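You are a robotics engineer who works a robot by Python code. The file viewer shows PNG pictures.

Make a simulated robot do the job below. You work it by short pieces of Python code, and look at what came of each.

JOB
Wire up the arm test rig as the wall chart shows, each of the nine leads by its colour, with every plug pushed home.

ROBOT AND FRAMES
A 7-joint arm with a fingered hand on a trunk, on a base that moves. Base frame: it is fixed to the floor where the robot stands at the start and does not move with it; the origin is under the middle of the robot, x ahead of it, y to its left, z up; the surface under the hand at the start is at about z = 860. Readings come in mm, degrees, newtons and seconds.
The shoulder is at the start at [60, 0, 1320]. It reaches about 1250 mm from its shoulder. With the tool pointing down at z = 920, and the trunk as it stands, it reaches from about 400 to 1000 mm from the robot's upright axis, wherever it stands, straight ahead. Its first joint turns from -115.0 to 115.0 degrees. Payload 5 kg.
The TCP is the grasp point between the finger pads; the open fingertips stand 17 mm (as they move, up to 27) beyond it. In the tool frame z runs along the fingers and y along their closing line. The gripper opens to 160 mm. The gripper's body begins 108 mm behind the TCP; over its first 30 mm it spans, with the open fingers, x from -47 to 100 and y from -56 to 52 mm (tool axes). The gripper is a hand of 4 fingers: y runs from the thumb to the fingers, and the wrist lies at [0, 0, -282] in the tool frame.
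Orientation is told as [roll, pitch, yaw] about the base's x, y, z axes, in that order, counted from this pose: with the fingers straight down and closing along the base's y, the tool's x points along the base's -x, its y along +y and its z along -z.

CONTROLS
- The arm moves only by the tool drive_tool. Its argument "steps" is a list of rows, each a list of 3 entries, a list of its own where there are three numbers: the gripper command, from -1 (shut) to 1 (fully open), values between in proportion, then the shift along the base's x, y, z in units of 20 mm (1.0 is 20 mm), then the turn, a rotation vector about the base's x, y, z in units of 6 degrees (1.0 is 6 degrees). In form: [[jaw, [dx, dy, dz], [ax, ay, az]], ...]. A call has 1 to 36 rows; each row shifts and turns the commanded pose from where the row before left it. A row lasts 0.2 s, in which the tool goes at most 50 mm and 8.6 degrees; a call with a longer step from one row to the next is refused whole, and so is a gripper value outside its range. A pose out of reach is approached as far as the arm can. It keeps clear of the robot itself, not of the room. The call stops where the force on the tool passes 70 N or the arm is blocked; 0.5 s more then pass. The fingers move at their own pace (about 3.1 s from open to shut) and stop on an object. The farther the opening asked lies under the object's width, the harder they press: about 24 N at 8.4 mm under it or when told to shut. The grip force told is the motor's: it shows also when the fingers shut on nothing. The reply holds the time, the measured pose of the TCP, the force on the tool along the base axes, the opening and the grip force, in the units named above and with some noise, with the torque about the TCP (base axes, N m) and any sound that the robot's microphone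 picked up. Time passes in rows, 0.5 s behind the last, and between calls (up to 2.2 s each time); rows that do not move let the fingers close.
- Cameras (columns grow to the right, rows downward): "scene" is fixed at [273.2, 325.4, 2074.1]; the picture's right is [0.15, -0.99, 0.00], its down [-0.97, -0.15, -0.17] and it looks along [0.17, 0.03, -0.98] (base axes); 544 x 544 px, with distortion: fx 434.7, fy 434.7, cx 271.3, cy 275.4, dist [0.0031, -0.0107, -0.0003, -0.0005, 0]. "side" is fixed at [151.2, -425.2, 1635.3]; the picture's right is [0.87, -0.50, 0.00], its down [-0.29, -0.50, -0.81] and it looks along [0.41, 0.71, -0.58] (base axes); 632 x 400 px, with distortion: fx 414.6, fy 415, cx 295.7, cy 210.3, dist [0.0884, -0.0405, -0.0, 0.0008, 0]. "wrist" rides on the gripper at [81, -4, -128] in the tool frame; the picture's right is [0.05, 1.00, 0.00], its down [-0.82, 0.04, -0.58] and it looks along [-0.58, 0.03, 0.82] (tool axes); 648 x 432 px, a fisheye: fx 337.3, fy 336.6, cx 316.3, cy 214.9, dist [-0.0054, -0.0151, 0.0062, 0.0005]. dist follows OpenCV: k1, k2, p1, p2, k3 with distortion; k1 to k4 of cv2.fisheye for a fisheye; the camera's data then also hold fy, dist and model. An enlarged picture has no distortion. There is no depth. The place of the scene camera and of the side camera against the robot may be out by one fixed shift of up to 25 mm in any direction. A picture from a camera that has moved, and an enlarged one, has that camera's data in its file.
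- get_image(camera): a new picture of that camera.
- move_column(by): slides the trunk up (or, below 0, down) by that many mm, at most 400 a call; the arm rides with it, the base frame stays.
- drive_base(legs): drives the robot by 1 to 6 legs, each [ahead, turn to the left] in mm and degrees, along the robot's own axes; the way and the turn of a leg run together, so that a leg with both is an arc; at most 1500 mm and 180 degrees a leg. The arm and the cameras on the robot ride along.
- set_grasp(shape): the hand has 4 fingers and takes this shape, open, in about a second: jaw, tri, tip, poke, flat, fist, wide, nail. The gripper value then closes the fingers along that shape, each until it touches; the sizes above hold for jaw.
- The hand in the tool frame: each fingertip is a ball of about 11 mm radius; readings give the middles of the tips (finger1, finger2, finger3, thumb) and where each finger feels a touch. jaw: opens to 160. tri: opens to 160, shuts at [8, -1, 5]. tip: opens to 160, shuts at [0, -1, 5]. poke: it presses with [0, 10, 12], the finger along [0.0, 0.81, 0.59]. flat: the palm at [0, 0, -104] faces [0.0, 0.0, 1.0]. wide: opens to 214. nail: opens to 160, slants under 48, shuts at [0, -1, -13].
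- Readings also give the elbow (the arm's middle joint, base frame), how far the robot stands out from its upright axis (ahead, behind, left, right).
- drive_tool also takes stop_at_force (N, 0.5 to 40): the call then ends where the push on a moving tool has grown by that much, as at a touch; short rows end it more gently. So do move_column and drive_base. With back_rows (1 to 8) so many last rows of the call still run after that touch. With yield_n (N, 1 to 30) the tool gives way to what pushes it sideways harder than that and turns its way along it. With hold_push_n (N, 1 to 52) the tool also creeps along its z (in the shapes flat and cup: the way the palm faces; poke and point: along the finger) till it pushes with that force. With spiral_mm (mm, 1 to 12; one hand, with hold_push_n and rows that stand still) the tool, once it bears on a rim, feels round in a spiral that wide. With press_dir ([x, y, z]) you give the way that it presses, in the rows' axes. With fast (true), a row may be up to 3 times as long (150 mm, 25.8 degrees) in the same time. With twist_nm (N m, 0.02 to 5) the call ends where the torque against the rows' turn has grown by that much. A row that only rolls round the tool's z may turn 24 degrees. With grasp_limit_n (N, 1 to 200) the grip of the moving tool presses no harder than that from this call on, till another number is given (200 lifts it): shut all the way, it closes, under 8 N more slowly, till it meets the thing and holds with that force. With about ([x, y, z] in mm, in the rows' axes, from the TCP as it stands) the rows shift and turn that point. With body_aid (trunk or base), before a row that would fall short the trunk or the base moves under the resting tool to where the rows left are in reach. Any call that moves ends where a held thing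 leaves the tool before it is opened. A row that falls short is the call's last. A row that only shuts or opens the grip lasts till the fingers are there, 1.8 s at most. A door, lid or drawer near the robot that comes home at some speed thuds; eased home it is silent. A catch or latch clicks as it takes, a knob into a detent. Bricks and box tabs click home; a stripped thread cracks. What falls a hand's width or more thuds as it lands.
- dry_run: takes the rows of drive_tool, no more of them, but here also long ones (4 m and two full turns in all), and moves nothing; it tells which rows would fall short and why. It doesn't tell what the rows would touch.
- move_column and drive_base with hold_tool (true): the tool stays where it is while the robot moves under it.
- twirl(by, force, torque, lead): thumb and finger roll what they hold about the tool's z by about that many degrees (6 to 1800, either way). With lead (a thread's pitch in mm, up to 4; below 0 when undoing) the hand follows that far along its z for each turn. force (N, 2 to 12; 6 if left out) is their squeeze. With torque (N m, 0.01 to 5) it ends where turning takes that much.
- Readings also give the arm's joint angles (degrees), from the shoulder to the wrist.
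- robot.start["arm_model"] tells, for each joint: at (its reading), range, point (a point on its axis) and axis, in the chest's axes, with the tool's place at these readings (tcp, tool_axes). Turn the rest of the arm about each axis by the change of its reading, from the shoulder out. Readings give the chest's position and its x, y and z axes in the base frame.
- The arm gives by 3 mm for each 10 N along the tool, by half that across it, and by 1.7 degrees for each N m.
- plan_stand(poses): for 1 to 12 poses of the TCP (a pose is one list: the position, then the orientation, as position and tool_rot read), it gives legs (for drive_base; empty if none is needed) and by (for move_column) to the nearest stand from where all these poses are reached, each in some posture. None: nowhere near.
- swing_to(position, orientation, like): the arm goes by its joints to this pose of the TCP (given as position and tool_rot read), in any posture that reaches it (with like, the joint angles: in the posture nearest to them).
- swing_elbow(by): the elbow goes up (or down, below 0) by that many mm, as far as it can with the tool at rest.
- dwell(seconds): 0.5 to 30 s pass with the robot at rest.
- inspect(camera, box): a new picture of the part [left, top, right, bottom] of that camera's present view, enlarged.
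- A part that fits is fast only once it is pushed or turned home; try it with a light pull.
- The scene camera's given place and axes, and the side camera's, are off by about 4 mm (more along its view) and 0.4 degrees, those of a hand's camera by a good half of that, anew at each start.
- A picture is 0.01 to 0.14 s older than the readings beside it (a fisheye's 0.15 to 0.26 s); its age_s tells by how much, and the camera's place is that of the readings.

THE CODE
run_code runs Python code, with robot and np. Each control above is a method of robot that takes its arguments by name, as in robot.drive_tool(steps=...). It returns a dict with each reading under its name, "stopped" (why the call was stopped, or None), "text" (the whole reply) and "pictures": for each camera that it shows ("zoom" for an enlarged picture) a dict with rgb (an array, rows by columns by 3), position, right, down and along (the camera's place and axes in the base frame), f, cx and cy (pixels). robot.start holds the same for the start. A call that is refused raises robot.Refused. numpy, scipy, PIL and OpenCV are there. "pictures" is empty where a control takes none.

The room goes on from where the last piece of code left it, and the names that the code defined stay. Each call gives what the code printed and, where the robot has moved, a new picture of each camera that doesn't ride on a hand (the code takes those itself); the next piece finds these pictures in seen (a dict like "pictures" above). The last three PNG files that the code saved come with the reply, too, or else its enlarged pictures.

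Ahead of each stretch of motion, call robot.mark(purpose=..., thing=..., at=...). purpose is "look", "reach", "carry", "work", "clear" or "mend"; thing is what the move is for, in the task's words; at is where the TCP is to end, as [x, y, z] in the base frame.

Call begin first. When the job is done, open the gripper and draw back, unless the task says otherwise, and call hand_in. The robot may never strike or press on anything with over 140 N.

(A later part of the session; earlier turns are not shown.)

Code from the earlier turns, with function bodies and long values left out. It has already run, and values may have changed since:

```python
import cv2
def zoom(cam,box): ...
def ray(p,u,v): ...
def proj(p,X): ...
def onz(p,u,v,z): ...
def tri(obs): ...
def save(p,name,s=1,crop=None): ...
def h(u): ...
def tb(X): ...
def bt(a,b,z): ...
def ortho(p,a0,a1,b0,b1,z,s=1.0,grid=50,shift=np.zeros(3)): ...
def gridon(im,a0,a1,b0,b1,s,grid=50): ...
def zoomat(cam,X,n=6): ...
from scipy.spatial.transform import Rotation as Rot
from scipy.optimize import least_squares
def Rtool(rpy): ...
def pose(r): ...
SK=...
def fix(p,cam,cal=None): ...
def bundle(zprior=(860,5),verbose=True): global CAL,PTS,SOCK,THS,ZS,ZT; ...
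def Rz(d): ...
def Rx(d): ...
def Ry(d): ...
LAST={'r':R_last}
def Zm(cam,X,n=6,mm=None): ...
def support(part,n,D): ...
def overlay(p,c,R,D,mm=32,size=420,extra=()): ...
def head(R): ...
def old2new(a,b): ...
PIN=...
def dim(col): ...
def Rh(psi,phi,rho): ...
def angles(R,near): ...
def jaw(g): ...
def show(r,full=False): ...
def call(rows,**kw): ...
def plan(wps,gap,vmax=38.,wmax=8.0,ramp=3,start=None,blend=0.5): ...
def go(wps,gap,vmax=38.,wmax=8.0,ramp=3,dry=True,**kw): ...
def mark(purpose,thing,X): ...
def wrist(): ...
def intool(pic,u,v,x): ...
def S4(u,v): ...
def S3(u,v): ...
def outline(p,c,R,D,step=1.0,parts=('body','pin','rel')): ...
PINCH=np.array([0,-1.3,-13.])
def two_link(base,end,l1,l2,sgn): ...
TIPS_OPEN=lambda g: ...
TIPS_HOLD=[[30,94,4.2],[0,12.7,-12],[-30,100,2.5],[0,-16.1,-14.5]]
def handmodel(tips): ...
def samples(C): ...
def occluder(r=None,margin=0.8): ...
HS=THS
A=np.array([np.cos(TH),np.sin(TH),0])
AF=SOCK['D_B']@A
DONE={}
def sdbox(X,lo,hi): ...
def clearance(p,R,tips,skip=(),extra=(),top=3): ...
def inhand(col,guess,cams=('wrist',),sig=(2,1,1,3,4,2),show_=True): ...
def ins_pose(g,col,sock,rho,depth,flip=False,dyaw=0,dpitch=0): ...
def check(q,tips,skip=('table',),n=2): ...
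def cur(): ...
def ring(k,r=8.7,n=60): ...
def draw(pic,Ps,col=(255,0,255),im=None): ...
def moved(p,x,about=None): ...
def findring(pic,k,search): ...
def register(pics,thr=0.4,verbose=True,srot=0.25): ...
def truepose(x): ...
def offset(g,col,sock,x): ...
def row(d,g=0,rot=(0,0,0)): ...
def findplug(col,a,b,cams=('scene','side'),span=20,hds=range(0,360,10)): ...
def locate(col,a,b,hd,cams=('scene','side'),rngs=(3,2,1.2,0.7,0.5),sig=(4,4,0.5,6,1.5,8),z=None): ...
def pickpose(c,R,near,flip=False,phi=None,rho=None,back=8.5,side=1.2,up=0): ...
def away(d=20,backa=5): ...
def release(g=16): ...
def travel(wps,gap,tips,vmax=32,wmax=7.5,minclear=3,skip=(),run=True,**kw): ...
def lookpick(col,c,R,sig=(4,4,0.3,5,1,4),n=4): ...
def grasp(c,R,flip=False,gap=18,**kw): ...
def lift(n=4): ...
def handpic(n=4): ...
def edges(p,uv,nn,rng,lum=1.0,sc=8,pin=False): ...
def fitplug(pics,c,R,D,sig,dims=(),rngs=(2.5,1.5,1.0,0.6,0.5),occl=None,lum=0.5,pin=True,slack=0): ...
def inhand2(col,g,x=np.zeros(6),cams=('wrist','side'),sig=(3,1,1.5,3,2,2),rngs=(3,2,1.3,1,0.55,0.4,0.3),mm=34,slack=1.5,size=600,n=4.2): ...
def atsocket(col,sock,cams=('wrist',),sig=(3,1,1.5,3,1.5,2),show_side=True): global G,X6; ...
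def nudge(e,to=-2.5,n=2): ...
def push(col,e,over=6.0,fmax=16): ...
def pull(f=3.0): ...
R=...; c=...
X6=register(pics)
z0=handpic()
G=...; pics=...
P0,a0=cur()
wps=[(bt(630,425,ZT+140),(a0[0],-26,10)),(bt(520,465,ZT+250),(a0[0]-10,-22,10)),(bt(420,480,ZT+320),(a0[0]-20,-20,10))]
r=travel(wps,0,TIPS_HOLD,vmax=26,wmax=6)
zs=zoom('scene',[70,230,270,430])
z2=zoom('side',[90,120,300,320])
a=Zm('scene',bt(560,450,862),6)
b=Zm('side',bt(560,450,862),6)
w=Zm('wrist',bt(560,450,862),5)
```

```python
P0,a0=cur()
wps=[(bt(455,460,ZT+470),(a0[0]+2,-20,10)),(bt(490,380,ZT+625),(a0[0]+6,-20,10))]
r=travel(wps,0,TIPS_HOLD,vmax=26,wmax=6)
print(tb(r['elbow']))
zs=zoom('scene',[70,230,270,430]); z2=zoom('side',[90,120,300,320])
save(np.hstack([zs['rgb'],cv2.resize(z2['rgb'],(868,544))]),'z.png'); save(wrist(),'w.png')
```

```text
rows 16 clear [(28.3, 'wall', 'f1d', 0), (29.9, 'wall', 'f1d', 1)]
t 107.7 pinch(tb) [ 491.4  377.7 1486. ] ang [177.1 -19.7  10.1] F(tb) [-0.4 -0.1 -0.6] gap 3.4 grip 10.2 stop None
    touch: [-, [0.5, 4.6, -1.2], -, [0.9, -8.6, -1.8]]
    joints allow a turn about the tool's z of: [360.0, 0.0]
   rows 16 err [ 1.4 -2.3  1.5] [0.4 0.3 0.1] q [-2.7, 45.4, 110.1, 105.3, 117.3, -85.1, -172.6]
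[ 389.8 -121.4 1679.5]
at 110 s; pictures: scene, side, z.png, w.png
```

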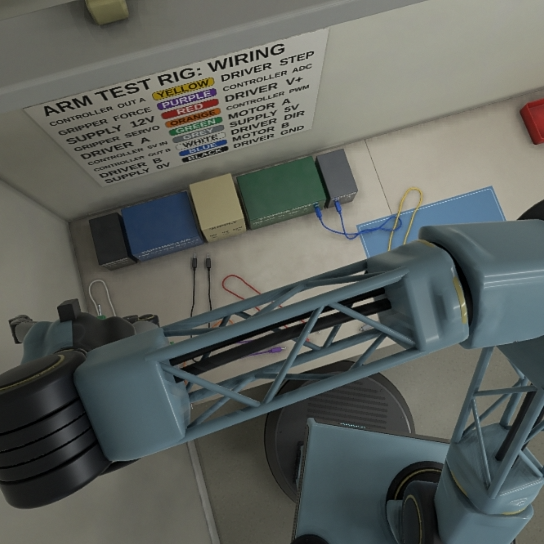

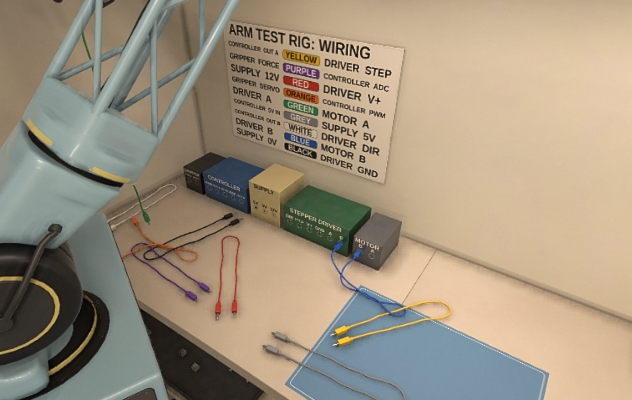

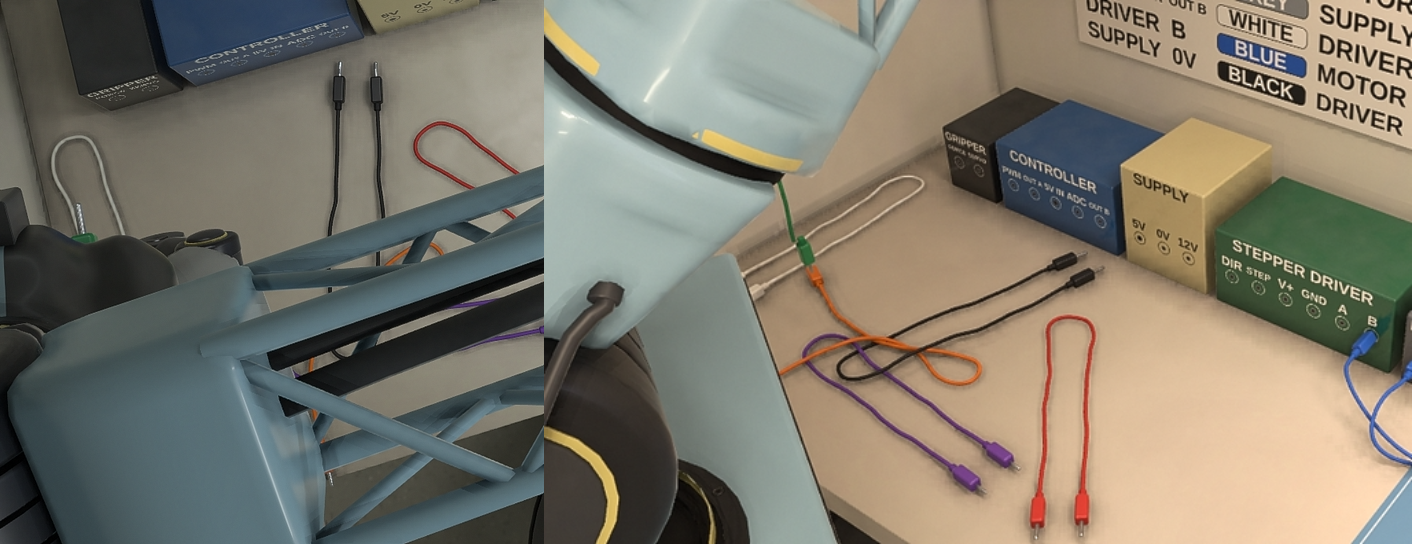

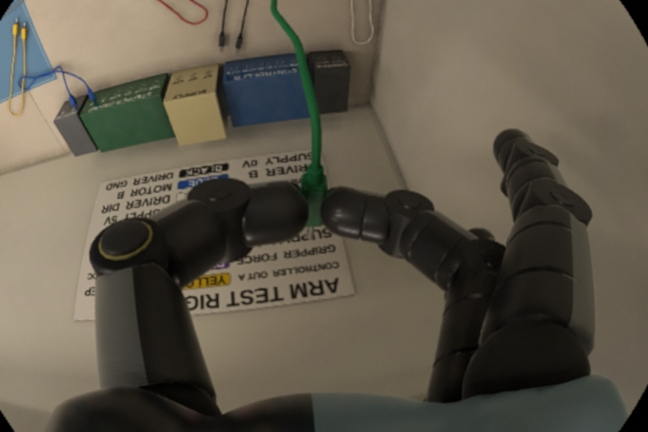

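```python
P1,an1,R1,p1=ins_pose(G,'green','M_A',40,-10,flip=True,dyaw=7); an1[0]+=360; print(an1)
for rho in (30,35,40):
    _,an,R_,p_=ins_pose(G,'green','M_A',rho,16,flip=True,dyaw=7); print(rho,clearance(p_,R_,TIPS_HOLD),clearance(p_,R_,TIPS_OPEN(16)))
P0,a0=cur()
wps=[(bt(545,150,ZT+630),(HS+172,-20,10)),(bt(570,0,ZT+590),(HS+172,-20,10)),(bt(610,-120,ZT+340),(HS+178,-20,20)),(bt(660,-165,ZT+120),(an1[0],-21,37)),(P1,an1)]
rows,q=plan(wps,0,28,6); print(len(rows),check(q,TIPS_HOLD)); print(robot.dry_run(steps=rows[:36])['text'])
rows,q=plan(wps,0,45,8); print(len(rows)); print(robot.dry_run(steps=rows[:36])['text'])
```

```text
[214.4 -22.4  40. ]
30 [(-3.8, 'driver', 'f3d'), (7.9, 'motor', 'thd'), (16.5, 'M_B', 'f2d')] [(7.9, 'motor', 'thd'), (14.8, 'M_B', 'f2d'), (19.1, 'M_Br', 'f2d')]
35 [(3.0, 'driver', 'f3d'), (7.9, 'motor', 'thd'), (18.7, 'M_B', 'f2d')] [(7.9, 'motor', 'thd'), (17.0, 'M_B', 'f2d'), (19.9, 'table', 'thm')]
40 [(7.9, 'motor', 'thd'), (9.5, 'driver', 'f3d'), (19.0, 'table', 'thm')] [(7.9, 'motor', 'thd'), (15.9, 'table', 'thm'), (19.0, 'M_B', 'f2d')]
38 [(23.0, 'driver', 'f3d', 38), (29.4, 'M_Br', 'f2d', 37)]
would fall short: row 10, 11, 12, 13, 14, 15, 16, 17, 18, 19, 20, 21, 22, 23, 24, 25, 26, 27, 28, 29, 30, 31, 32, 33, 34, 35, 36 (row 10: joint 6, 7 at its end (1 is at the shoulder); short by 20.0 mm and 0.0 degrees; another posture of the arm reaches the last pose; with body_aid the robot looks for a place from which the rows are in reach)
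fingertips at the last pose, as now bent (base frame): [[624.0, 203.0, 967.0], [687.0, 149.0, 935.0], [678.0, 222.0, 983.0], [699.0, 130.0, 919.0]]
25
would fall short: row 7, 8, 9, 10, 11, 12, 13, 14, 15, 16, 17, 18, 19, 20, 21, 22, 23, 24, 25 (row 7: joint 6, 7 at its end (1 is at the shoulder); short by 32.0 mm and 0.0 degrees; another posture of the arm reaches the last pose; with body_aid the robot looks for a place from which the rows are in reach)
fingertips at the last pose, as now bent (base frame): [[637.0, 211.0, 949.0], [700.0, 157.0, 917.0], [692.0, 230.0, 966.0], [712.0, 137.0, 901.0]]
at 113 s; pictures: scene, side
```

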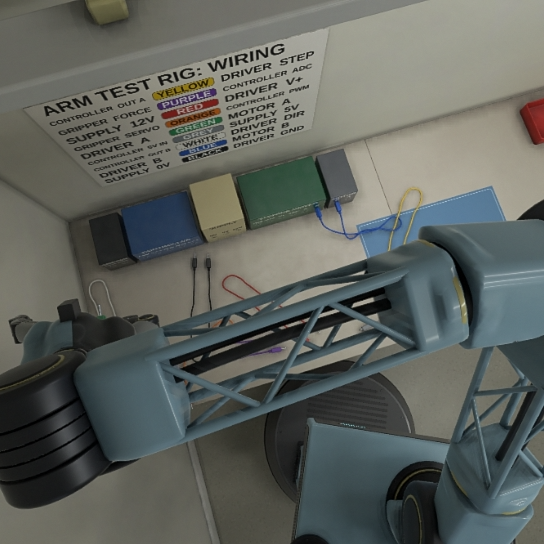

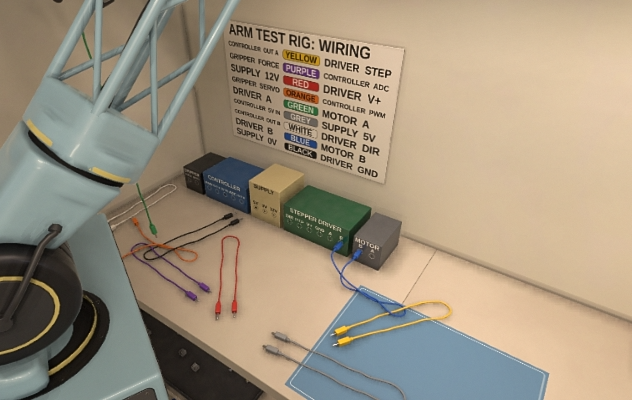

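```python
AM=robot.start['arm_model']; QA=np.array(AM['at']); QR=np.array(AM['range']); PT=np.array(AM['point']); AX=np.array(AM['axis']); AX/=np.linalg.norm(AX,axis=1,keepdims=True)
def fk(q,chest=None):
    ch=np.array(LAST['r']['chest position']) if chest is None else chest
    R=np.eye(3); t=np.zeros(3); pts=[]; axs=[]
    for i in range(7):
        pts.append(R@PT[i]+t+ch); axs.append(R@AX[i])
        M=Rot.from_rotvec(AX[i]*np.radians(q[i]-QA[i])).as_matrix(); t=R@(PT[i]-M@PT[i])+t; R=R@M
    return R@np.array(AM['tcp'])+t+ch,R@np.array(AM['tool_axes']).T,np.array(pts),np.array(axs)
def ik(p,R,q,it=40,lim=True,chest=None):
    q=np.array(q,float)
    for _ in range(it):
        pp,RR,pts,axs=fk(q,chest); e=np.r_[(p-pp)/300,Rot.from_matrix(R@RR.T).as_rotvec()]
        if np.linalg.norm(e)<1e-4: break
        J=np.vstack([np.cross(axs,pp-pts).T/300,axs.T]); 
        free=np.ones(7,bool)
        for _2 in range(3):
            Jf=J*free; dq=np.degrees(Jf.T@np.linalg.solve(Jf@Jf.T+1e-4*np.eye(6),e)); dq*=min(1,20/np.abs(dq).max())
            bad=((q+dq<QR[:,0])|(q+dq>QR[:,1]))&free
            if not lim or not bad.any(): break
            free&=~bad
        q=q+dq
        if lim: q=np.clip(q,QR[:,0],QR[:,1])
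    return q,np.linalg.norm(e)
print(fk(LAST['r']['joint angles'])[0],LAST['r']['position'])
def sols(P,an,n=60,chest=None):
    R=Rh(*an); p=P-R@PINCH; rs=np.random.RandomState(1); out=[]
    for _ in range(n):
        q,e=ik(p,R,rs.uniform(QR[:,0],QR[:,1])*[.5,.6,.7,1,.8,1,1],60,chest=chest)
        if e<1e-3: out.append(q)
    return sorted(out,key=lambda q:(q[5]>0,q[2]))
for q in sols(P1,an1)[::3]: print(q,tb(fk(q)[2][3]))
print()
for q in sols(*cur())[::3]: print(q,tb(fk(q)[2][3]))
```

```text
[ 286.8  556.4 1475.1] [285.9, 556.1, 1474.2]
[ -42.1   93.6  -67.9   99.1  -61.3 -108.7    4.2] [ 542.6   80.5 1272.2]
[ -39.    87.2  -61.3   99.1  -68.2 -101.7    0.8] [ 549.3   57.  1323.8]
[-13.5  64.5 -22.4  99.1 -97.1 -66.   -3.8] [ 509.4 -136.5 1499. ]
[  15.6   62.8   15.5   99.1 -127.9  -39.9    9.6] [ 412.8 -319.3 1510.5]
[ 42.   80.4  53.4  99.1 157.9 -30.4  66.1] [ 278.9 -469.4 1377.6]
[ 49.8  94.5  68.8  99.1 125.2 -41.3  89.4] [ 222.2 -494.  1265. ]
[  20.7   64.4   22.3   99.1   43.6   36.  -164.7] [ 391.6 -349.7 1499.3]
[  26.7   67.1   30.4   99.1   30.7   32.1 -155.4] [ 364.4 -385.2 1479.5]
[  38.7   76.5   48.    99.1   -8.7   28.9 -124.4] [ 299.5 -453.2 1408.2]
[ 51.5  99.4  73.4  99.1 -62.2  46.1 -86.4] [ 207.9 -492.7 1226. ]

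[  26.5  -17.8   83.4  105.5 -163.7  -55.3  122.6] [  -3.   117.8 1796.5]
[ 12.7   4.6  88.5 105.5 162.7 -55.5 151.8] [ 113.9  -16.1 1817.2]
[ 10.7  15.   95.3 105.5 148.4 -60.2 163.9] [ 182.1  -64.  1802.8]
[  -7.2   53.9  114.8  105.5  110.5  -94.  -168.6] [ 440.4 -109.  1628.6]
[-68.8   0.3   3.2 105.5 -10.6  54.4 -34. ] [  86.3    8.1 1818.7]
[-45.3   0.3  26.7 105.5 -10.8  54.4 -33.9] [  87.     7.4 1818.7]
[-39.    0.3  33.  105.5 -10.9  54.4 -33.8] [  87.2    7.2 1818.7]
[-16.5   0.5  55.8 105.5 -11.2  54.4 -33.5] [  88.4    6.  1818.7]
[ 12.3   3.4  87.  105.5 -15.6  55.2 -29.7] [ 106.6  -10.2 1817.9]
[ 47.3  -0.5 118.9 105.5  -9.9  54.3 -34.6] [  83.5   10.7 1818.7]
at 113 s; pictures: none, as the robot has not moved
```

```python
Pm,am=bt(560,10,ZT+625),np.array([HS+180,-21,15])
S_=[q for q in sols(Pm,am,80) if q[5]>0]
q0=np.array(LAST['r']['joint angles'])
def simpath(qs,wps,start):
    rows,qq=plan(wps,0,28,6,start=start); out=[]; q=qs
    for x in qq:
        R=Rh(*x[3:]); q,e=ik(x[:3]-R@PINCH,R,q); out.append(np.r_[q,e*300])
    return np.array(out)
for q in S_[::3]:
    path=np.array([tb(fk(q0+(q-q0)*t)[0]) for t in np.linspace(0,1,11)])
    sp=simpath(q,[(bt(610,-120,ZT+340),(HS+182,-20,25)),(bt(660,-165,ZT+120),(an1[0],-21,37)),(P1,an1)],(Pm,am))
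    print(q,'elbow',tb(fk(q)[2][3]),'a',path[:,0].min().round(),path[:,0].max().round(),'z',path[:,2].min().round(),path[:,2].max().round(),'b',path[:,1].max().round(),'end',sp[-1],sp[:,7].max().round(1))
```

```text
[ -87.5   63.4 -127.7  116.7   74.2  111.2 -148.7] elbow [ 287.7  343.5 1567.1] a 497.0 717.0 z 876.0 1475.0 b 427.0 end [  14.6   62.6   14.2   99.1   53.6   40.7 -171.3    0. ] 0.0
[ -96.    53.1 -123.5  116.7   68.1   98.4 -144.2] elbow [ 215.8  327.  1638.1] a 497.0 737.0 z 932.0 1475.0 b 433.0 end [  14.6   62.6   14.2   99.1   53.7   40.7 -171.4    0. ] 0.0
[-50.6 -11.2 -25.1 116.8  11.8  52.5 -92.9] elbow [   9.8  -66.6 1816.9] a 497.0 713.0 z 1418.0 1475.0 b 472.0 end [  14.6   62.6   14.2   99.1   53.6   40.7 -171.3    0. ] 0.0
[-39.3 -10.4 -15.5 116.8  14.9  53.1 -95.8] elbow [   9.9  -48.  1818.2] a 497.0 722.0 z 1427.0 1475.0 b 460.0 end [  14.5   62.6   14.1   99.1   53.7   40.7 -171.4    0. ] 0.0
[-21.8 -10.   -0.5 116.8  19.1  54.1 -99.8] elbow [  11.   -22.7 1818.8] a 497.0 731.0 z 1443.0 1475.0 b 442.0 end [  14.7   62.6   14.3   99.1   53.5   40.6 -171.3    0. ] 0.0
[  -3.2  -10.4   15.5  116.8   23.3   55.4 -103.8] elbow [  13.6    4.3 1818.2] a 497.0 738.0 z 1461.0 1484.0 b 424.0 end [  14.3   62.5   13.9   99.1   54.    40.9 -171.6    0. ] 0.0
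[   8.3  -11.2   25.2  116.8   26.2   56.4 -106.6] elbow [  16.1   23.  1816.9] a 497.0 741.0 z 1468.0 1501.0 b 415.0 end [  19.6   64.    20.8   99.1   45.6   36.8 -166.1    0. ] 0.0
[  26.7  -13.8   39.9  116.8   31.7   58.8 -111.8] elbow [  23.3   60.4 1812.4] a 497.0 743.0 z 1473.0 1531.0 b 402.0 end [  27.7   67.7   31.8   99.1   28.1   31.5 -153.4    0. ] 0.0
[ 64.8  40.  120.4 116.8 -36.4  61.4 -47. ] elbow [  91.7 -328.8 1716.3] a 497.0 677.0 z 1473.0 1750.0 b 395.0 end [ 50.3  96.   70.2  99.1 -57.1  42.7 -89.2   0. ] 0.0
[ 86.5  22.2 124.6 116.8 -10.6  52.4 -71.4] elbow [  26.7 -192.1 1791.2] a 497.0 691.0 z 1473.0 1749.0 b 381.0 end [  43.2   82.    55.4   99.1  -27.1   31.3 -110.     0. ] 0.0
[ 35.3  73.8 133.8 116.7 -67.4  97.1 -19.5] elbow [ 313.4 -420.  1487.5] a 409.0 612.0 z 1473.0 1793.0 b 477.0 end [ 53.  129.  101.1  99.1 -91.9  77.2 -78.4   0. ] 0.0
at 113 s; pictures: none, as the robot has not moved
```

```python
res=[]
for a_,b_ in [(430,60),(470,120),(450,200)]:
  for am in ([HS+180,-21,15],[HS+180,-45,15],[HS+180,-50,30]):
    Pm=bt(a_,b_,ZT+620)
    for q in [q for q in sols(Pm,am,24) if q[5]>0]:
        F=[fk(q0+(q-q0)*t) for t in np.linspace(0,1,11)]; path=np.array([tb(f[0]+f[1]@PINCH) for f in F])
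        L=np.linalg.norm(np.diff(path,axis=0),axis=1).sum()
        res.append((round(path[:,0].max()),round(path[:,2].min()),round(path[:,2].max()),round(path[:,1].max()),round(L),round(np.abs(q-q0).max()),a_,b_,am,q))
for x in sorted([x for x in res if x[1]>1455 and x[0]<660],key=lambda x:x[4])[:10]: print(x)
```

```text
(614, 1480, 1759, 378, 840, 192, 470, 120, [np.float64(205.26750441006692), -50, 30], array([ 78.1,  43.7, 146.9, 144.2, -74.8,  36.8,  13.6]))
(611, 1480, 1754, 381, 846, 194, 470, 120, [np.float64(205.26750441006692), -50, 30], array([ 74.2,  45.6, 145.6, 144.2, -76.7,  40.3,  15. ]))
(602, 1480, 1764, 416, 895, 161, 430, 60, [np.float64(205.26750441006692), -21, 15], array([ 61.6,  52.4, 139.1, 129.3, -43.9,  72. , -23.1]))
(581, 1471, 1748, 457, 908, 203, 450, 200, [np.float64(205.26750441006692), -50, 30], array([ 55.5,  42.2, 144. , 142.9, -83. ,  52.6,  30.5]))
(575, 1474, 1754, 478, 928, 188, 450, 200, [np.float64(205.26750441006692), -45, 15], array([ 52.4,  37.4, 142.6, 136.5, -70.5,  60.3,  12.2]))
(573, 1480, 1754, 506, 936, 174, 450, 200, [np.float64(205.26750441006692), -21, 15], array([ 30.6,  51.8, 131.2, 124.2, -56.5,  78.6,  -0.5]))
(571, 1458, 1737, 480, 944, 204, 450, 200, [np.float64(205.26750441006692), -50, 30], array([ 44.8,  48. , 140.7, 142.9, -86. ,  62.7,  31.7]))
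(584, 1480, 1761, 476, 953, 175, 470, 120, [np.float64(205.26750441006692), -21, 15], array([ 37.4,  59.4, 133.9, 125.2, -57.6,  83.3,  -7.5]))
(573, 1462, 1741, 474, 987, 195, 470, 120, [np.float64(205.26750441006692), -45, 15], array([ 43.2,  56.6, 140. , 138.5, -77.8,  77.3,   7.6]))
at 113 s; pictures: none, as the robot has not moved
```

```python
for hd,ph,ro in [(150,-45,35),(160,-55,30),(165,-40,50),(150,0,30),(160,10,20),(140,-20,50),(170,-60,45)]:
    wps=[(bt(545,150,ZT+630),(HS+min(hd+5,160),(ph-20)/2,(ro+10)/2)),(bt(570,0,ZT+590),(HS+hd,ph,ro)),(bt(610,-120,ZT+340),(HS+hd+8,ph,ro)),(bt(660,-165,ZT+120),(an1[0]-6,-25,39)),(P1,an1)]
    rows,q=plan(wps,0,34,8); t=robot.dry_run(steps=rows[:36])['text'].split('\n')[0]
    sp=simpath(q0,wps,None)
    print(hd,ph,ro,len(rows),t[:40],t[t.find('('):][:90],sp[-1],sp[:,7].max().round(1))
```

```text
150 -45 35 32 would fall short: row 19 (row 19: joint  (row 19: joint 4 at its end (1 is at the shoulder); short by 35.0 mm and 1.0 degrees; anot [  22.5   65.1   24.7   99.1   40.1   34.8 -162.3    0. ] 4.6
160 -55 30 32 would fall short: row 16, 17, 18, 19, 20 (row 16: joint 4 at its end (1 is at the shoulder); short by 21.0 mm and 1.0 degrees; anot [  23.    65.3   25.4   99.1   39.    34.4 -161.5    0. ] 19.8
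165 -40 50 32 would fall short: row 16 (row 16: joint  (row 16: joint 7 at its end (1 is at the shoulder); short by 13.0 mm and 1.0 degrees; anot [  24.    65.8   26.7   99.1   37.    33.8 -160.1    0. ] 16.9
code52:18: RuntimeWarning: divide by zero encountered in scalar divide
  Jf=J*free; dq=np.degrees(Jf.T@np.linalg.solve(Jf@Jf.T+1e-4*np.eye(6),e)); dq*=min(1,20/np.abs(dq).max())
150 0 30 32 would fall short: row 15, 16, 17, 18, 19 (row 15: joint 3, 6, 7 at its end (1 is at the shoulder); short by 9.0 mm and 0.0 degrees; [  23.5   65.5   26.    99.1   38.2   34.1 -160.9    0. ] 526.4
160 10 20 32 would fall short: row 12, 13, 14, 15, 16 (row 12: joint 6, 7 at its end (1 is at the shoulder); short by 23.0 mm and 2.0 degrees; a [  23.1   65.3   25.4   99.1   39.    34.4 -161.5    0. ] 557.8
140 -20 50 32 every row is in reach h [  22.    64.9   24.1   99.1   41.    35.1 -163.     0. ] 0.0
170 -60 45 32 would fall short: row 13, 14, 15, 16, 17 (row 13: joint 4 at its end (1 is at the shoulder); short by 23.0 mm and 1.0 degrees; anot [  24.5   66.    27.4   99.1   35.9   33.4 -159.3    0. ] 20.6
at 122 s; pictures: scene, side
```

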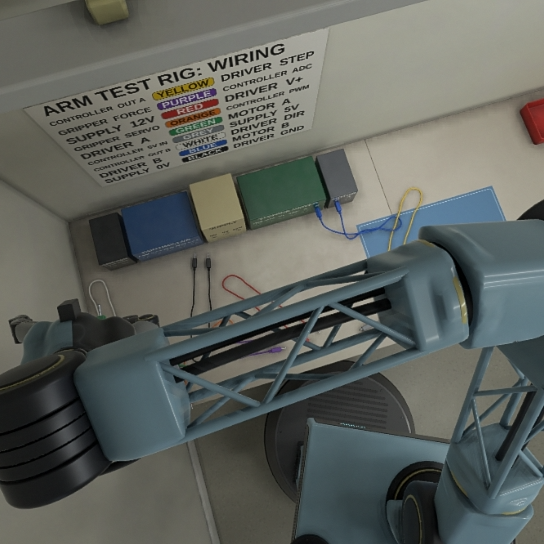

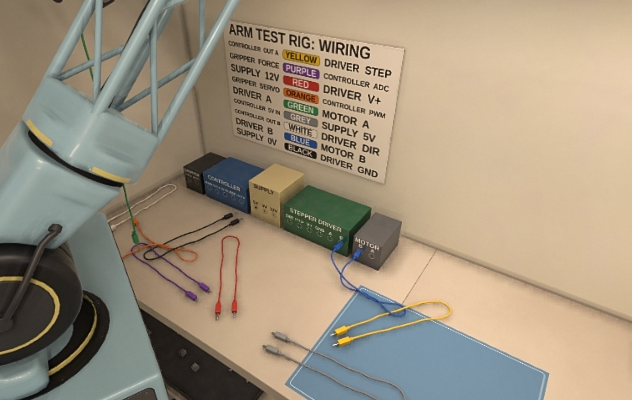

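```python
hd,ph,ro=140,-20,50
wps=[(bt(545,150,ZT+630),(HS+145,-20,30)),(bt(570,0,ZT+590),(HS+hd,ph,ro)),(bt(610,-120,ZT+340),(HS+hd+8,ph,ro)),(bt(660,-165,ZT+120),(an1[0]-6,-25,39)),(P1,an1)]
r=travel(wps,0,TIPS_HOLD,vmax=31,wmax=8)
if r:
    print(tb(r['elbow']))
    e=atsocket('green','M_A',sig=(3,1.5,1.5,3,2,2)); save(wrist(),'w.png')
```

```text
rows 35 clear [(19.0, 'table', 'thm', 34), (25.5, 'table', 'thm', 33)]
t 133.9 pinch(tb) [ 701.8 -168.9  910.2] ang [188.5 -22.2  39.7] F(tb) [ 0.2 -0.2 -0.2] gap 1.2 grip 10.9 stop None
    touch: [-, [1.0, 4.9, -1.2], -, [0.7, -7.1, -1.5]]
    joints allow a turn about the tool's z of: [350.0, -90.0]
   rows 35 err [-1.  -0.8  0.6] [-0.7  0.2 -0.3] q [29.8, 69.0, 34.8, 99.4, 22.4, 29.7, -148.9]
[ 347.  -401.4 1467.3]
true-minus-read(tb) [0.1, 1.82, -0.51] [-0.03, 0.0, 0.08] sd [0.65, 0.71, 0.43] [('D_VP', 0.8, [0.2, -0.2]), ('D_GND', 0.79, [-0.2, 0.2]), ('D_A', 0.61, [-0.2, 0.0]), ('M_A', 0.73, [0.1, -0.0])]
in hand: centre [-2.68, -2.32, 2.31] tip [-30.69, -2.41, 11.56] phi 18.3 delta -0.2 sd [1.01, 0.09, 0.78, 1.72, 0.92, 0.2] off [0. 0. 0.]
tip-socket (a,b,z) [-12.06, -0.21, -0.14] yaw 5.9 pitch 2.9
at 134 s; pictures: scene, side, z.png, w.png
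```

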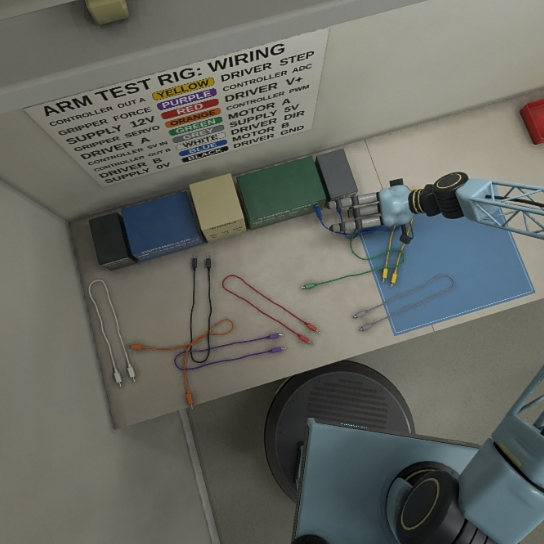

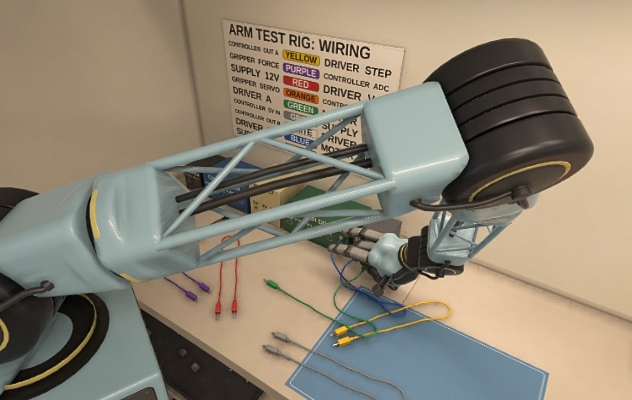

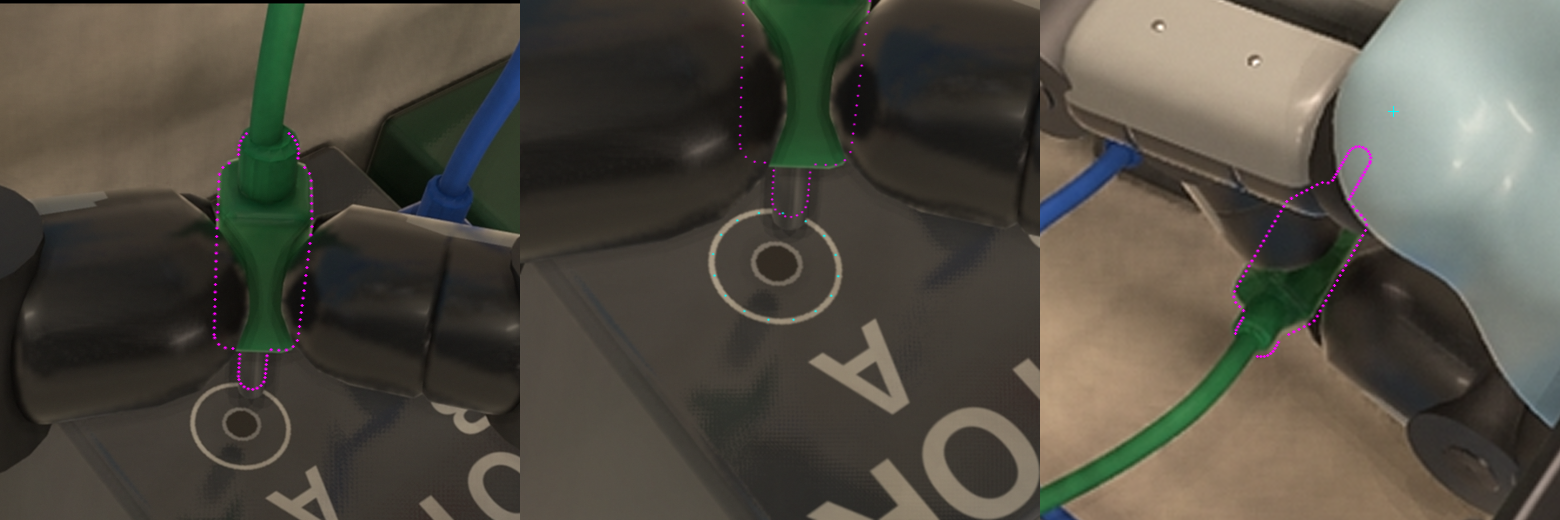

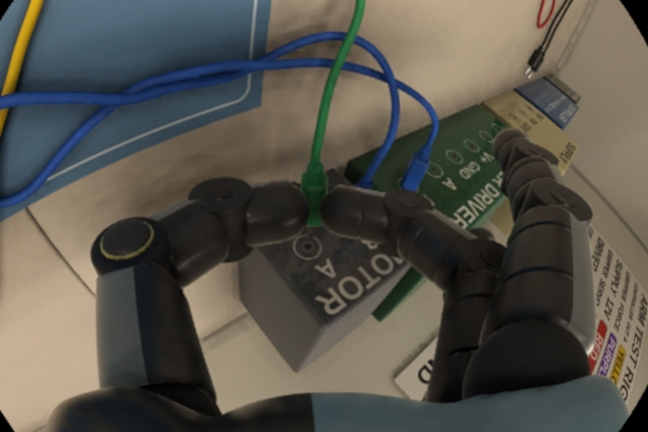

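```python
def enh(im,lo=2,hi=99):
    a,b=np.percentile(im,[lo,hi]); return (np.clip((im.astype(float)-a)/(b-a),0,1)**0.8*255).astype(np.uint8)
def avgzoom(X,n=6,k=4):
    zs=[Zm('wrist',X,n) for _ in range(k)]; z=dict(zs[0]); z['rgb']=np.mean([q['rgb'] for q in zs],0).round().astype(np.uint8); return z
p,R=pose(LAST['r'])
zt=moved(avgzoom(p+R@(G[0]+5*G[1][:,0])),X6,p)
save(enh(zt['rgb']),'z.png',2)
```

```text
at 134 s; pictures: z.png
```

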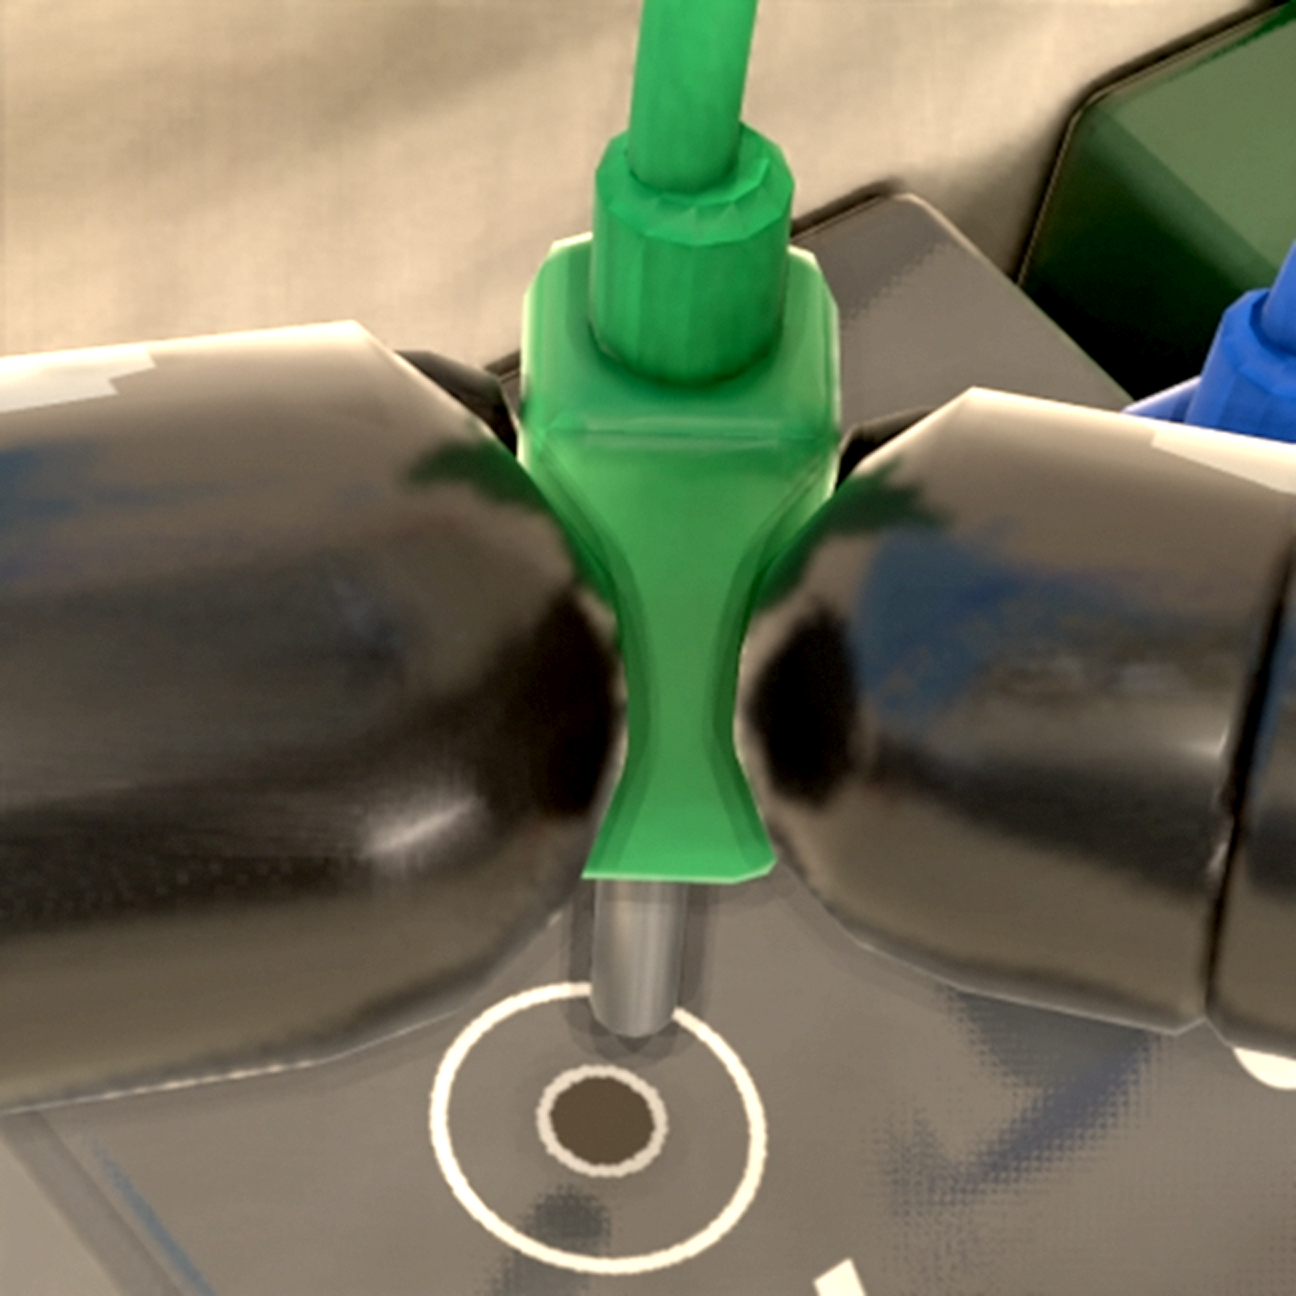

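```python
def mirror(p):
    M=np.eye(3)-2*np.outer(A,A); q=dict(p); q['position']=M@(p['position']-AF*A)+AF*A
    for k in ('right','down','along'): q[k]=M@p[k]
    return q
X,er=tri([(zt,h(633),h(993)),(mirror(zt),h(568),h(1222))]); print('tip ball centre - socket',tb(X-SOCK['M_A']),er, 'ring',proj(zt,SOCK['M_A'])*2)
_fit_old=fitplug
def fitplug(pics,c,R,D,sig,dims=(),rngs=(2.5,1.5,1.0,0.6,0.5),occl=None,lum=0.5,pin=True,slack=0,pts=()):
    c0=np.array(c,float); R0_=R.copy(); nd=len(dims); x=np.zeros(9+nd); sig=np.array(list(sig)+[1.0]*nd+[max(slack,1e-3)]*3,float)
    def un(x):
        D_=dict(D)
        for k,v in zip(dims,x[6:]): D_[k]=D[k]+v
        return c0+R0_@x[:3],R0_@Rot.from_rotvec(np.radians(x[3:6])).as_matrix(),D_
    off=lambda p,x: 0 if p.get('cam')=='wrist' else x[-3:]
    def pres(x):
        c,R,D_=un(x)
        return np.concatenate([(proj(p,c+R@np.array(P))-uv)/sg for p,P,uv,sg in pts]) if len(pts) else np.zeros(0)
    if len(pts): x=least_squares(lambda x:np.concatenate([pres(x),x/sig]),x).x
    for rg in rngs:
        c,R,D_=un(x); data=[]
        for p in pics:
            sc=p['f']/np.linalg.norm(c-p['position']); cc=c+off(p,x)
            f,nn=outline(p,cc,R,D_,parts=('body','rel','pin') if (pin and rg<=1.0) else ('body','rel')); uv=proj(p,cc+f(D_)@R.T)
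            d,w=edges(p,uv,nn,max(rg*sc,1.5),lum,sc); m=f.part=='pin'
            if m.any():
                d[m],w[m]=edges(p,uv[m],nn[m],max(rg*sc,1.5),1.0,sc,True); w[m]*=0.7
            if occl is not None: w=w*occl(p,c+f(D_)@R.T)
            data.append((p,f,nn,uv+d[:,None]*nn,w,max(0.6,0.12*sc)))
        def res(x):
            c,R,D_=un(x)
            return np.concatenate([(((proj(p,c+off(p,x)+f(D_)@R.T)-t)*nn).sum(1)*w/sg) for p,f,nn,t,w,sg in data])
        for it in range(3):
            r0=res(x); wts=1/np.sqrt(1+(r0/((1+3*rg)/(1+it)))**2)
            s=least_squares(lambda x:np.concatenate([res(x)*wts*0.5,pres(x),x/sig]),x,max_nfev=5); x=s.x
    sd=np.sqrt(np.diag(np.linalg.inv(s.jac.T@s.jac)))[:6]; fitplug.off=x[-3:]
    return (*un(x),sd)
def refit(col,sock,z,tipuv,miruv=None,cams=('side',),sig=(3,1.5,2,4,5,2)):
    global G
    pt,Rt=truepose(X6); D=dim(col); P=[D['hl']+D['pl']-D['pr'],0,0]
    pts=[(z,P,np.array(tipuv),1.0)]
    if miruv is not None: pts.append((mirror(z),P,np.array(miruv),4.0))
    pics=[z]+[Zm(k,pt+Rt@G[0],6) for k in cams]; rr=dict(LAST['r']); rr['position']=pt
    c,Rp,D,sd=fitplug(pics,pt+Rt@G[0],Rt@G[1],D,sig,rngs=(2,1.3,1,0.55,0.4,0.3),occl=occluder(rr),slack=0.7,pts=pts,pin=False,lum=0.5 if col not in('black','grey','white') else 1.0)
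    G=(Rt.T@(c-pt),Rt.T@Rp); u=G[1][:,0]
    print('centre',np.round(G[0],2).tolist(),'phi %.1f delta %.1f'%(np.degrees(np.arctan2(u[2],abs(u[0]))),np.degrees(np.arcsin(u[1]))),np.round(sd,2).tolist(),tb(fitplug.off))
    save(np.hstack([overlay(q,c+(0 if q['cam']=='wrist' else fitplug.off),Rp,D,mm=26,size=650) for q in pics]),'z.png')
    return offset(G,col,sock,X6)
e=refit('green','M_A',zt,(h(633),h(993)),cams=())
e=refit('green','M_A',zt,(h(633),h(993)),(h(568),h(1222)))
```

```text
tip ball centre - socket [-10.2   0.4  -0.6] [0.05483072688809915, 0.05483072688805527] ring [ 599.5 1125. ]
centre [-3.63, -2.27, 3.53] phi 14.4 delta -0.3 [0.92, 0.06, 0.81, 1.51, 0.55, 0.15] [0. 0. 0.]
tip-socket (a,b,z) [-10.81, -0.83, 0.76] yaw 3.3 pitch 5.8
centre [-5.26, -2.2, 6.24] phi 13.3 delta -0.4 [0.32, 0.05, 0.33, 1.36, 0.35, 0.14] [ 0.6 -1.2  0.1]
tip-socket (a,b,z) [-8.52, 0.42, -0.23] yaw 2.5 pitch 6.6
at 134 s; pictures: z.png
```

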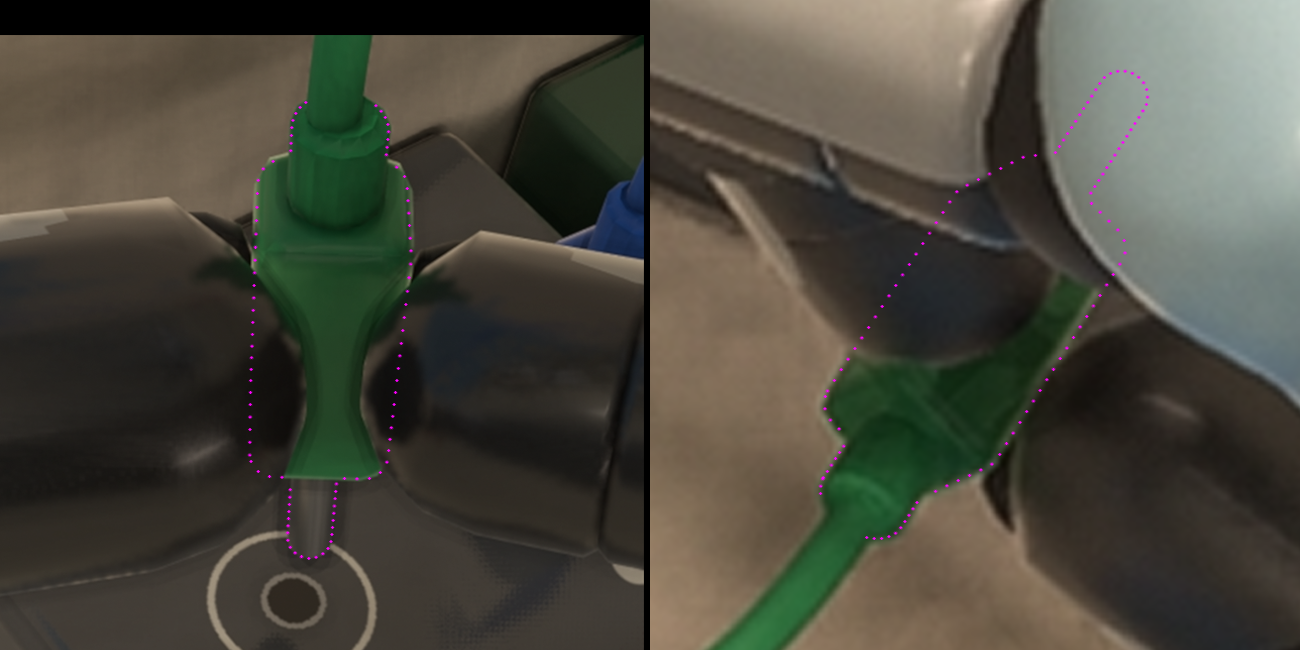

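```python
def tipof(g,col): D=dim(col); return g[0]+g[1][:,0]*(D['hl']+D['pl'])
def realign(col,sock,rho,flip=False,dyaw=0,dpitch=0,to=-2.5,n=3):
    P1,an1,R1,p1=ins_pose(G,col,sock,rho,to,flip,dyaw,dpitch); pt,Rt=truepose(X6)
    Ph,ah,Rh_,ph=ins_pose(G,col,sock,rho,PIN[col][0],flip,dyaw,dpitch); print('home clearance',clearance(ph,Rh_,LAST['r']['fingertips'],skip=(sock,)))
    rv=np.degrees(Rot.from_matrix(R1@Rt.T).as_rotvec()); d=p1-pt; print('turn',rv,'shift',tb(d))
    r=call([[-1,(d/n/20).tolist(),(rv/n/6).tolist()]]*n); show(r); return r
def looktip(col,sock,k=3):
    global X6,zt
    i=SK.index(sock); p,R=pose(LAST['r'])
    ks=[SK[j] for j in range(max(0,i-5),min(len(SK),i+6)) if SK[j] not in DONE]
    X6=register([Zm('wrist',SOCK[k_],6) for k_ in ks])
    zt=moved(avgzoom(p+R@(G[0]+7*G[1][:,0]),k=k),X6,p); D=dim(col); pt,Rt=truepose(X6)
    tipc=pt+Rt@(G[0]+G[1][:,0]*(D['hl']+D['pl']-D['pr']))
    print('predicted tip (2x)',proj(zt,tipc)*2+.5,'mirror',proj(mirror(zt),tipc)*2+.5,'socket',proj(zt,SOCK[sock])*2+.5); offset(G,col,sock,X6)
    save(enh(zt['rgb']),'z.png',2)
mark('work','green lead plug into MOTOR A',ins_pose(G,'green','M_A',40,16,True,7)[3])
r=realign('green','M_A',42,True,7,0.5,to=-3.5)
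looktip('green','M_A')
```

```text
home clearance [(7.3, 'driver', 'f3d'), (8.3, 'motor', 'thd'), (21.0, 'table', 'thm')]
turn [-1.4  6.2  4.6] shift [ 5.7 -3.4  4. ]
t 135.1 pinch(tb) [ 708.5 -171.3  914.1] ang [187.8 -13.9  42. ] F(tb) [ 0.5 -0.   0.2] gap 1.2 grip 10.4 stop None
    touch: [-, [0.1, 5.0, -1.1], -, [0.2, -6.8, -1.0]]
    joints allow a turn about the tool's z of: [340.0, -80.0]
true-minus-read(tb) [1.73, -0.09, -2.53] [0.05, 0.01, -0.07] sd [0.19, 0.48, 0.28] [('S_0V', 0.68, [0.2, -0.1]), ('S_12V', 0.51, [0.2, 0.0]), ('D_DIR', 0.74, [-0.0, 0.2]), ('D_STEP', 0.83, [-0.2, 0.3]), ('D_VP', 0.81, [0.4, -0.0]), ('D_GND', 0.8, [0.0, 0.3]), ('D_A', 0.68, [-0.1, 0.0]), ('D_DIR', 0.74, [-0.3, 0.0]), ('D_STEP', 0.83, [-0.3, 0.1]), ('D_VP', 0.81, [0.4, -0.3]), ('D_GND', 0.8, [0.1, -0.1]), ('D_A', 0.67, [0.0, -0.3]), ('D_B', 0.4, [0.1, 0.5]), ('D_VP', 0.81, [-0.1, -0.2]), ('D_GND', 0.8, [-0.2, -0.1]), ('D_A', 0.67, [-0.1, -0.3]), ('D_B', 0.4, [-0.0, 0.4]), ('M_A', 0.74, [0.0, -0.0])]
predicted tip (2x) [639.9 957.9] mirror [ 613.7 1088.6] socket [ 672.5 1050.9]
tip-socket (a,b,z) [-2.68, -0.48, -2.45] yaw 7.1 pitch 0.2
at 135 s; pictures: scene, side, z.png
```

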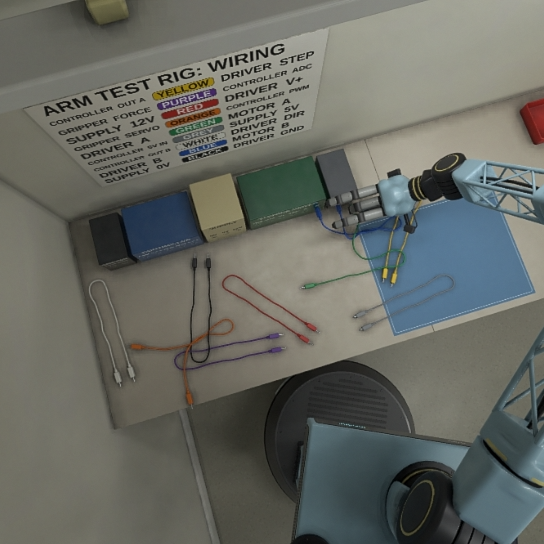

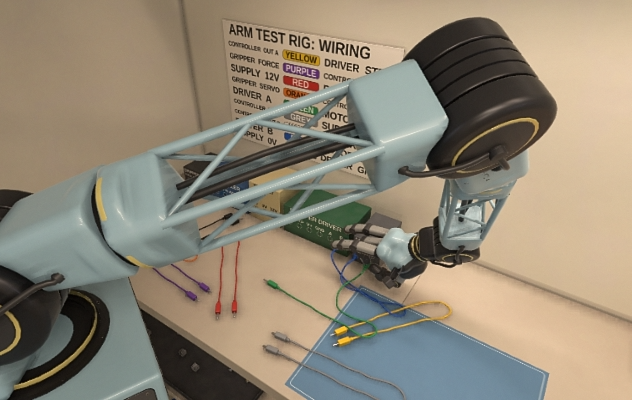

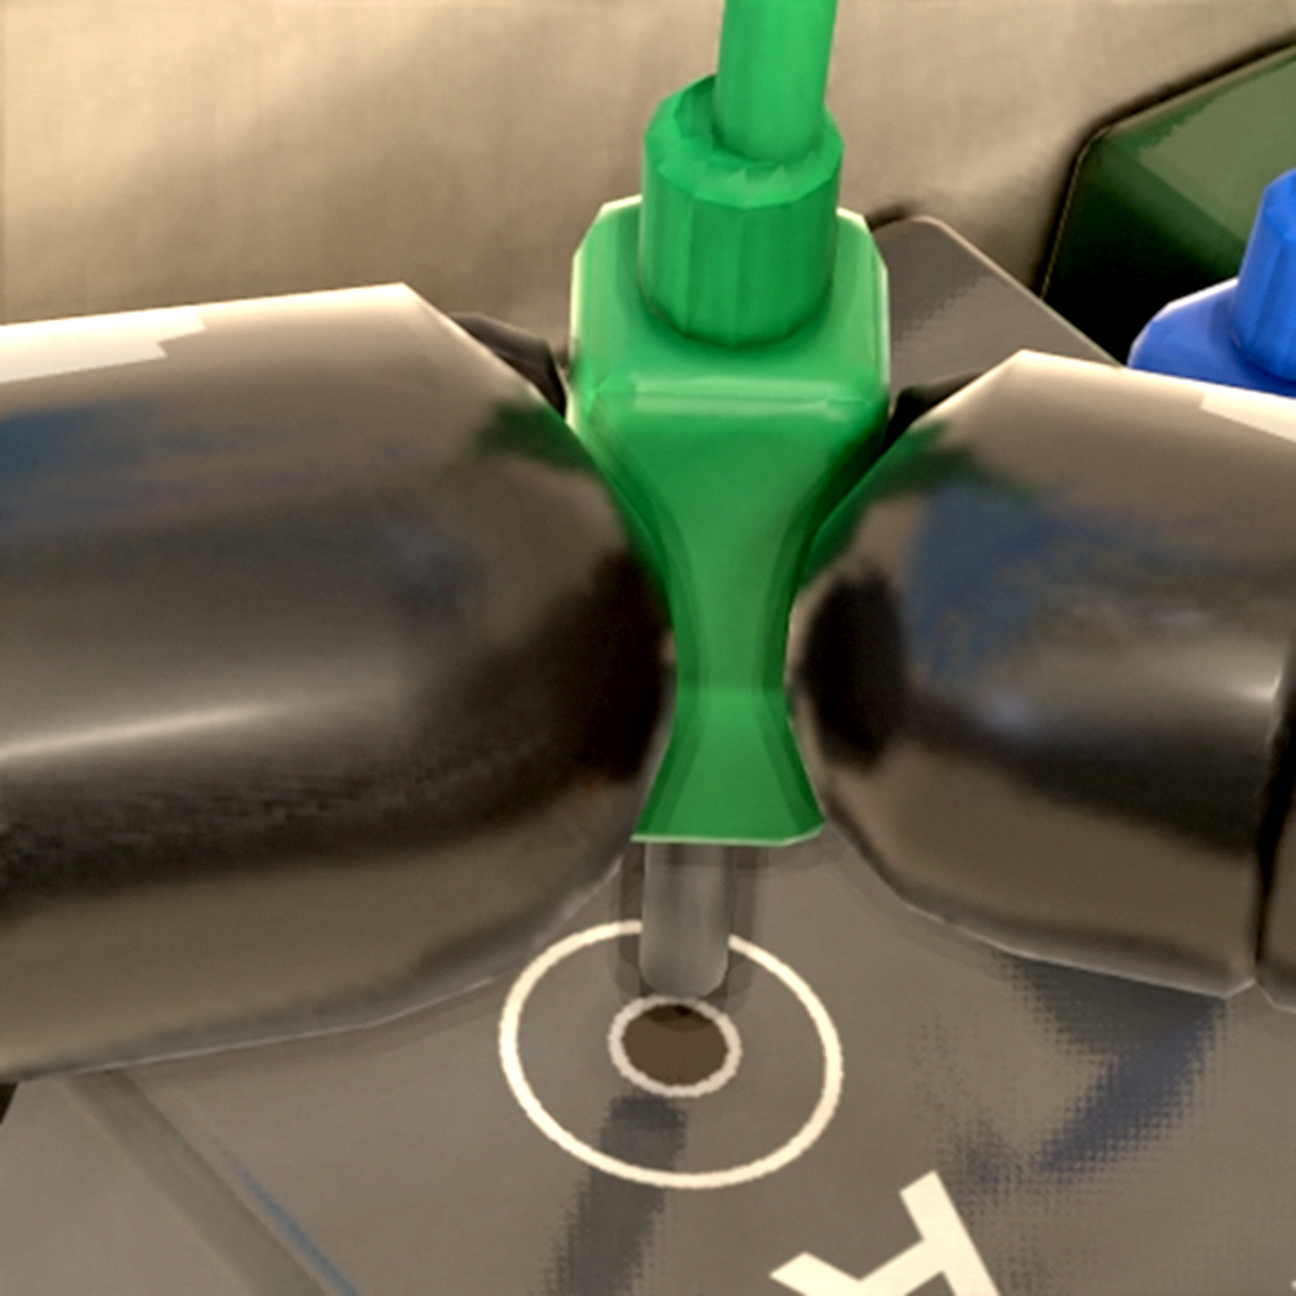

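```python
g_=robot.get_image(camera='wrist'); print(g_.keys()); pw=g_['pictures']['wrist']
p,R=pose(LAST['r']); print(R.T@(pw['position']-p))
p0_,R0_=pose(robot.start); pw0=robot.start['pictures']['wrist']; MOUNT=R0_.T@(pw0['position']-p0_); MAX=R0_.T@np.array([pw0['right'],pw0['down'],pw0['along']]).T; print(MOUNT)
print(np.round(R.T@np.array([pw['right'],pw['down'],pw['along']]).T-MAX,4).tolist())
print(open('now.json').read()[:600])
```

```text
dict_keys(['stopped', 'text', 'taken', 'pictures'])
[  82.2   -3.8 -128.8]
[  79.1   -2.5 -128.8]
[[-0.0021, 0.0003, -0.0006], [0.0, -0.0032, 0.0009], [-0.0026, -0.0009, -0.0005]]
{"scene": "pics/384_scene", "side": "pics/384_side"}
at 135 s; pictures: none, as the robot has not moved
```

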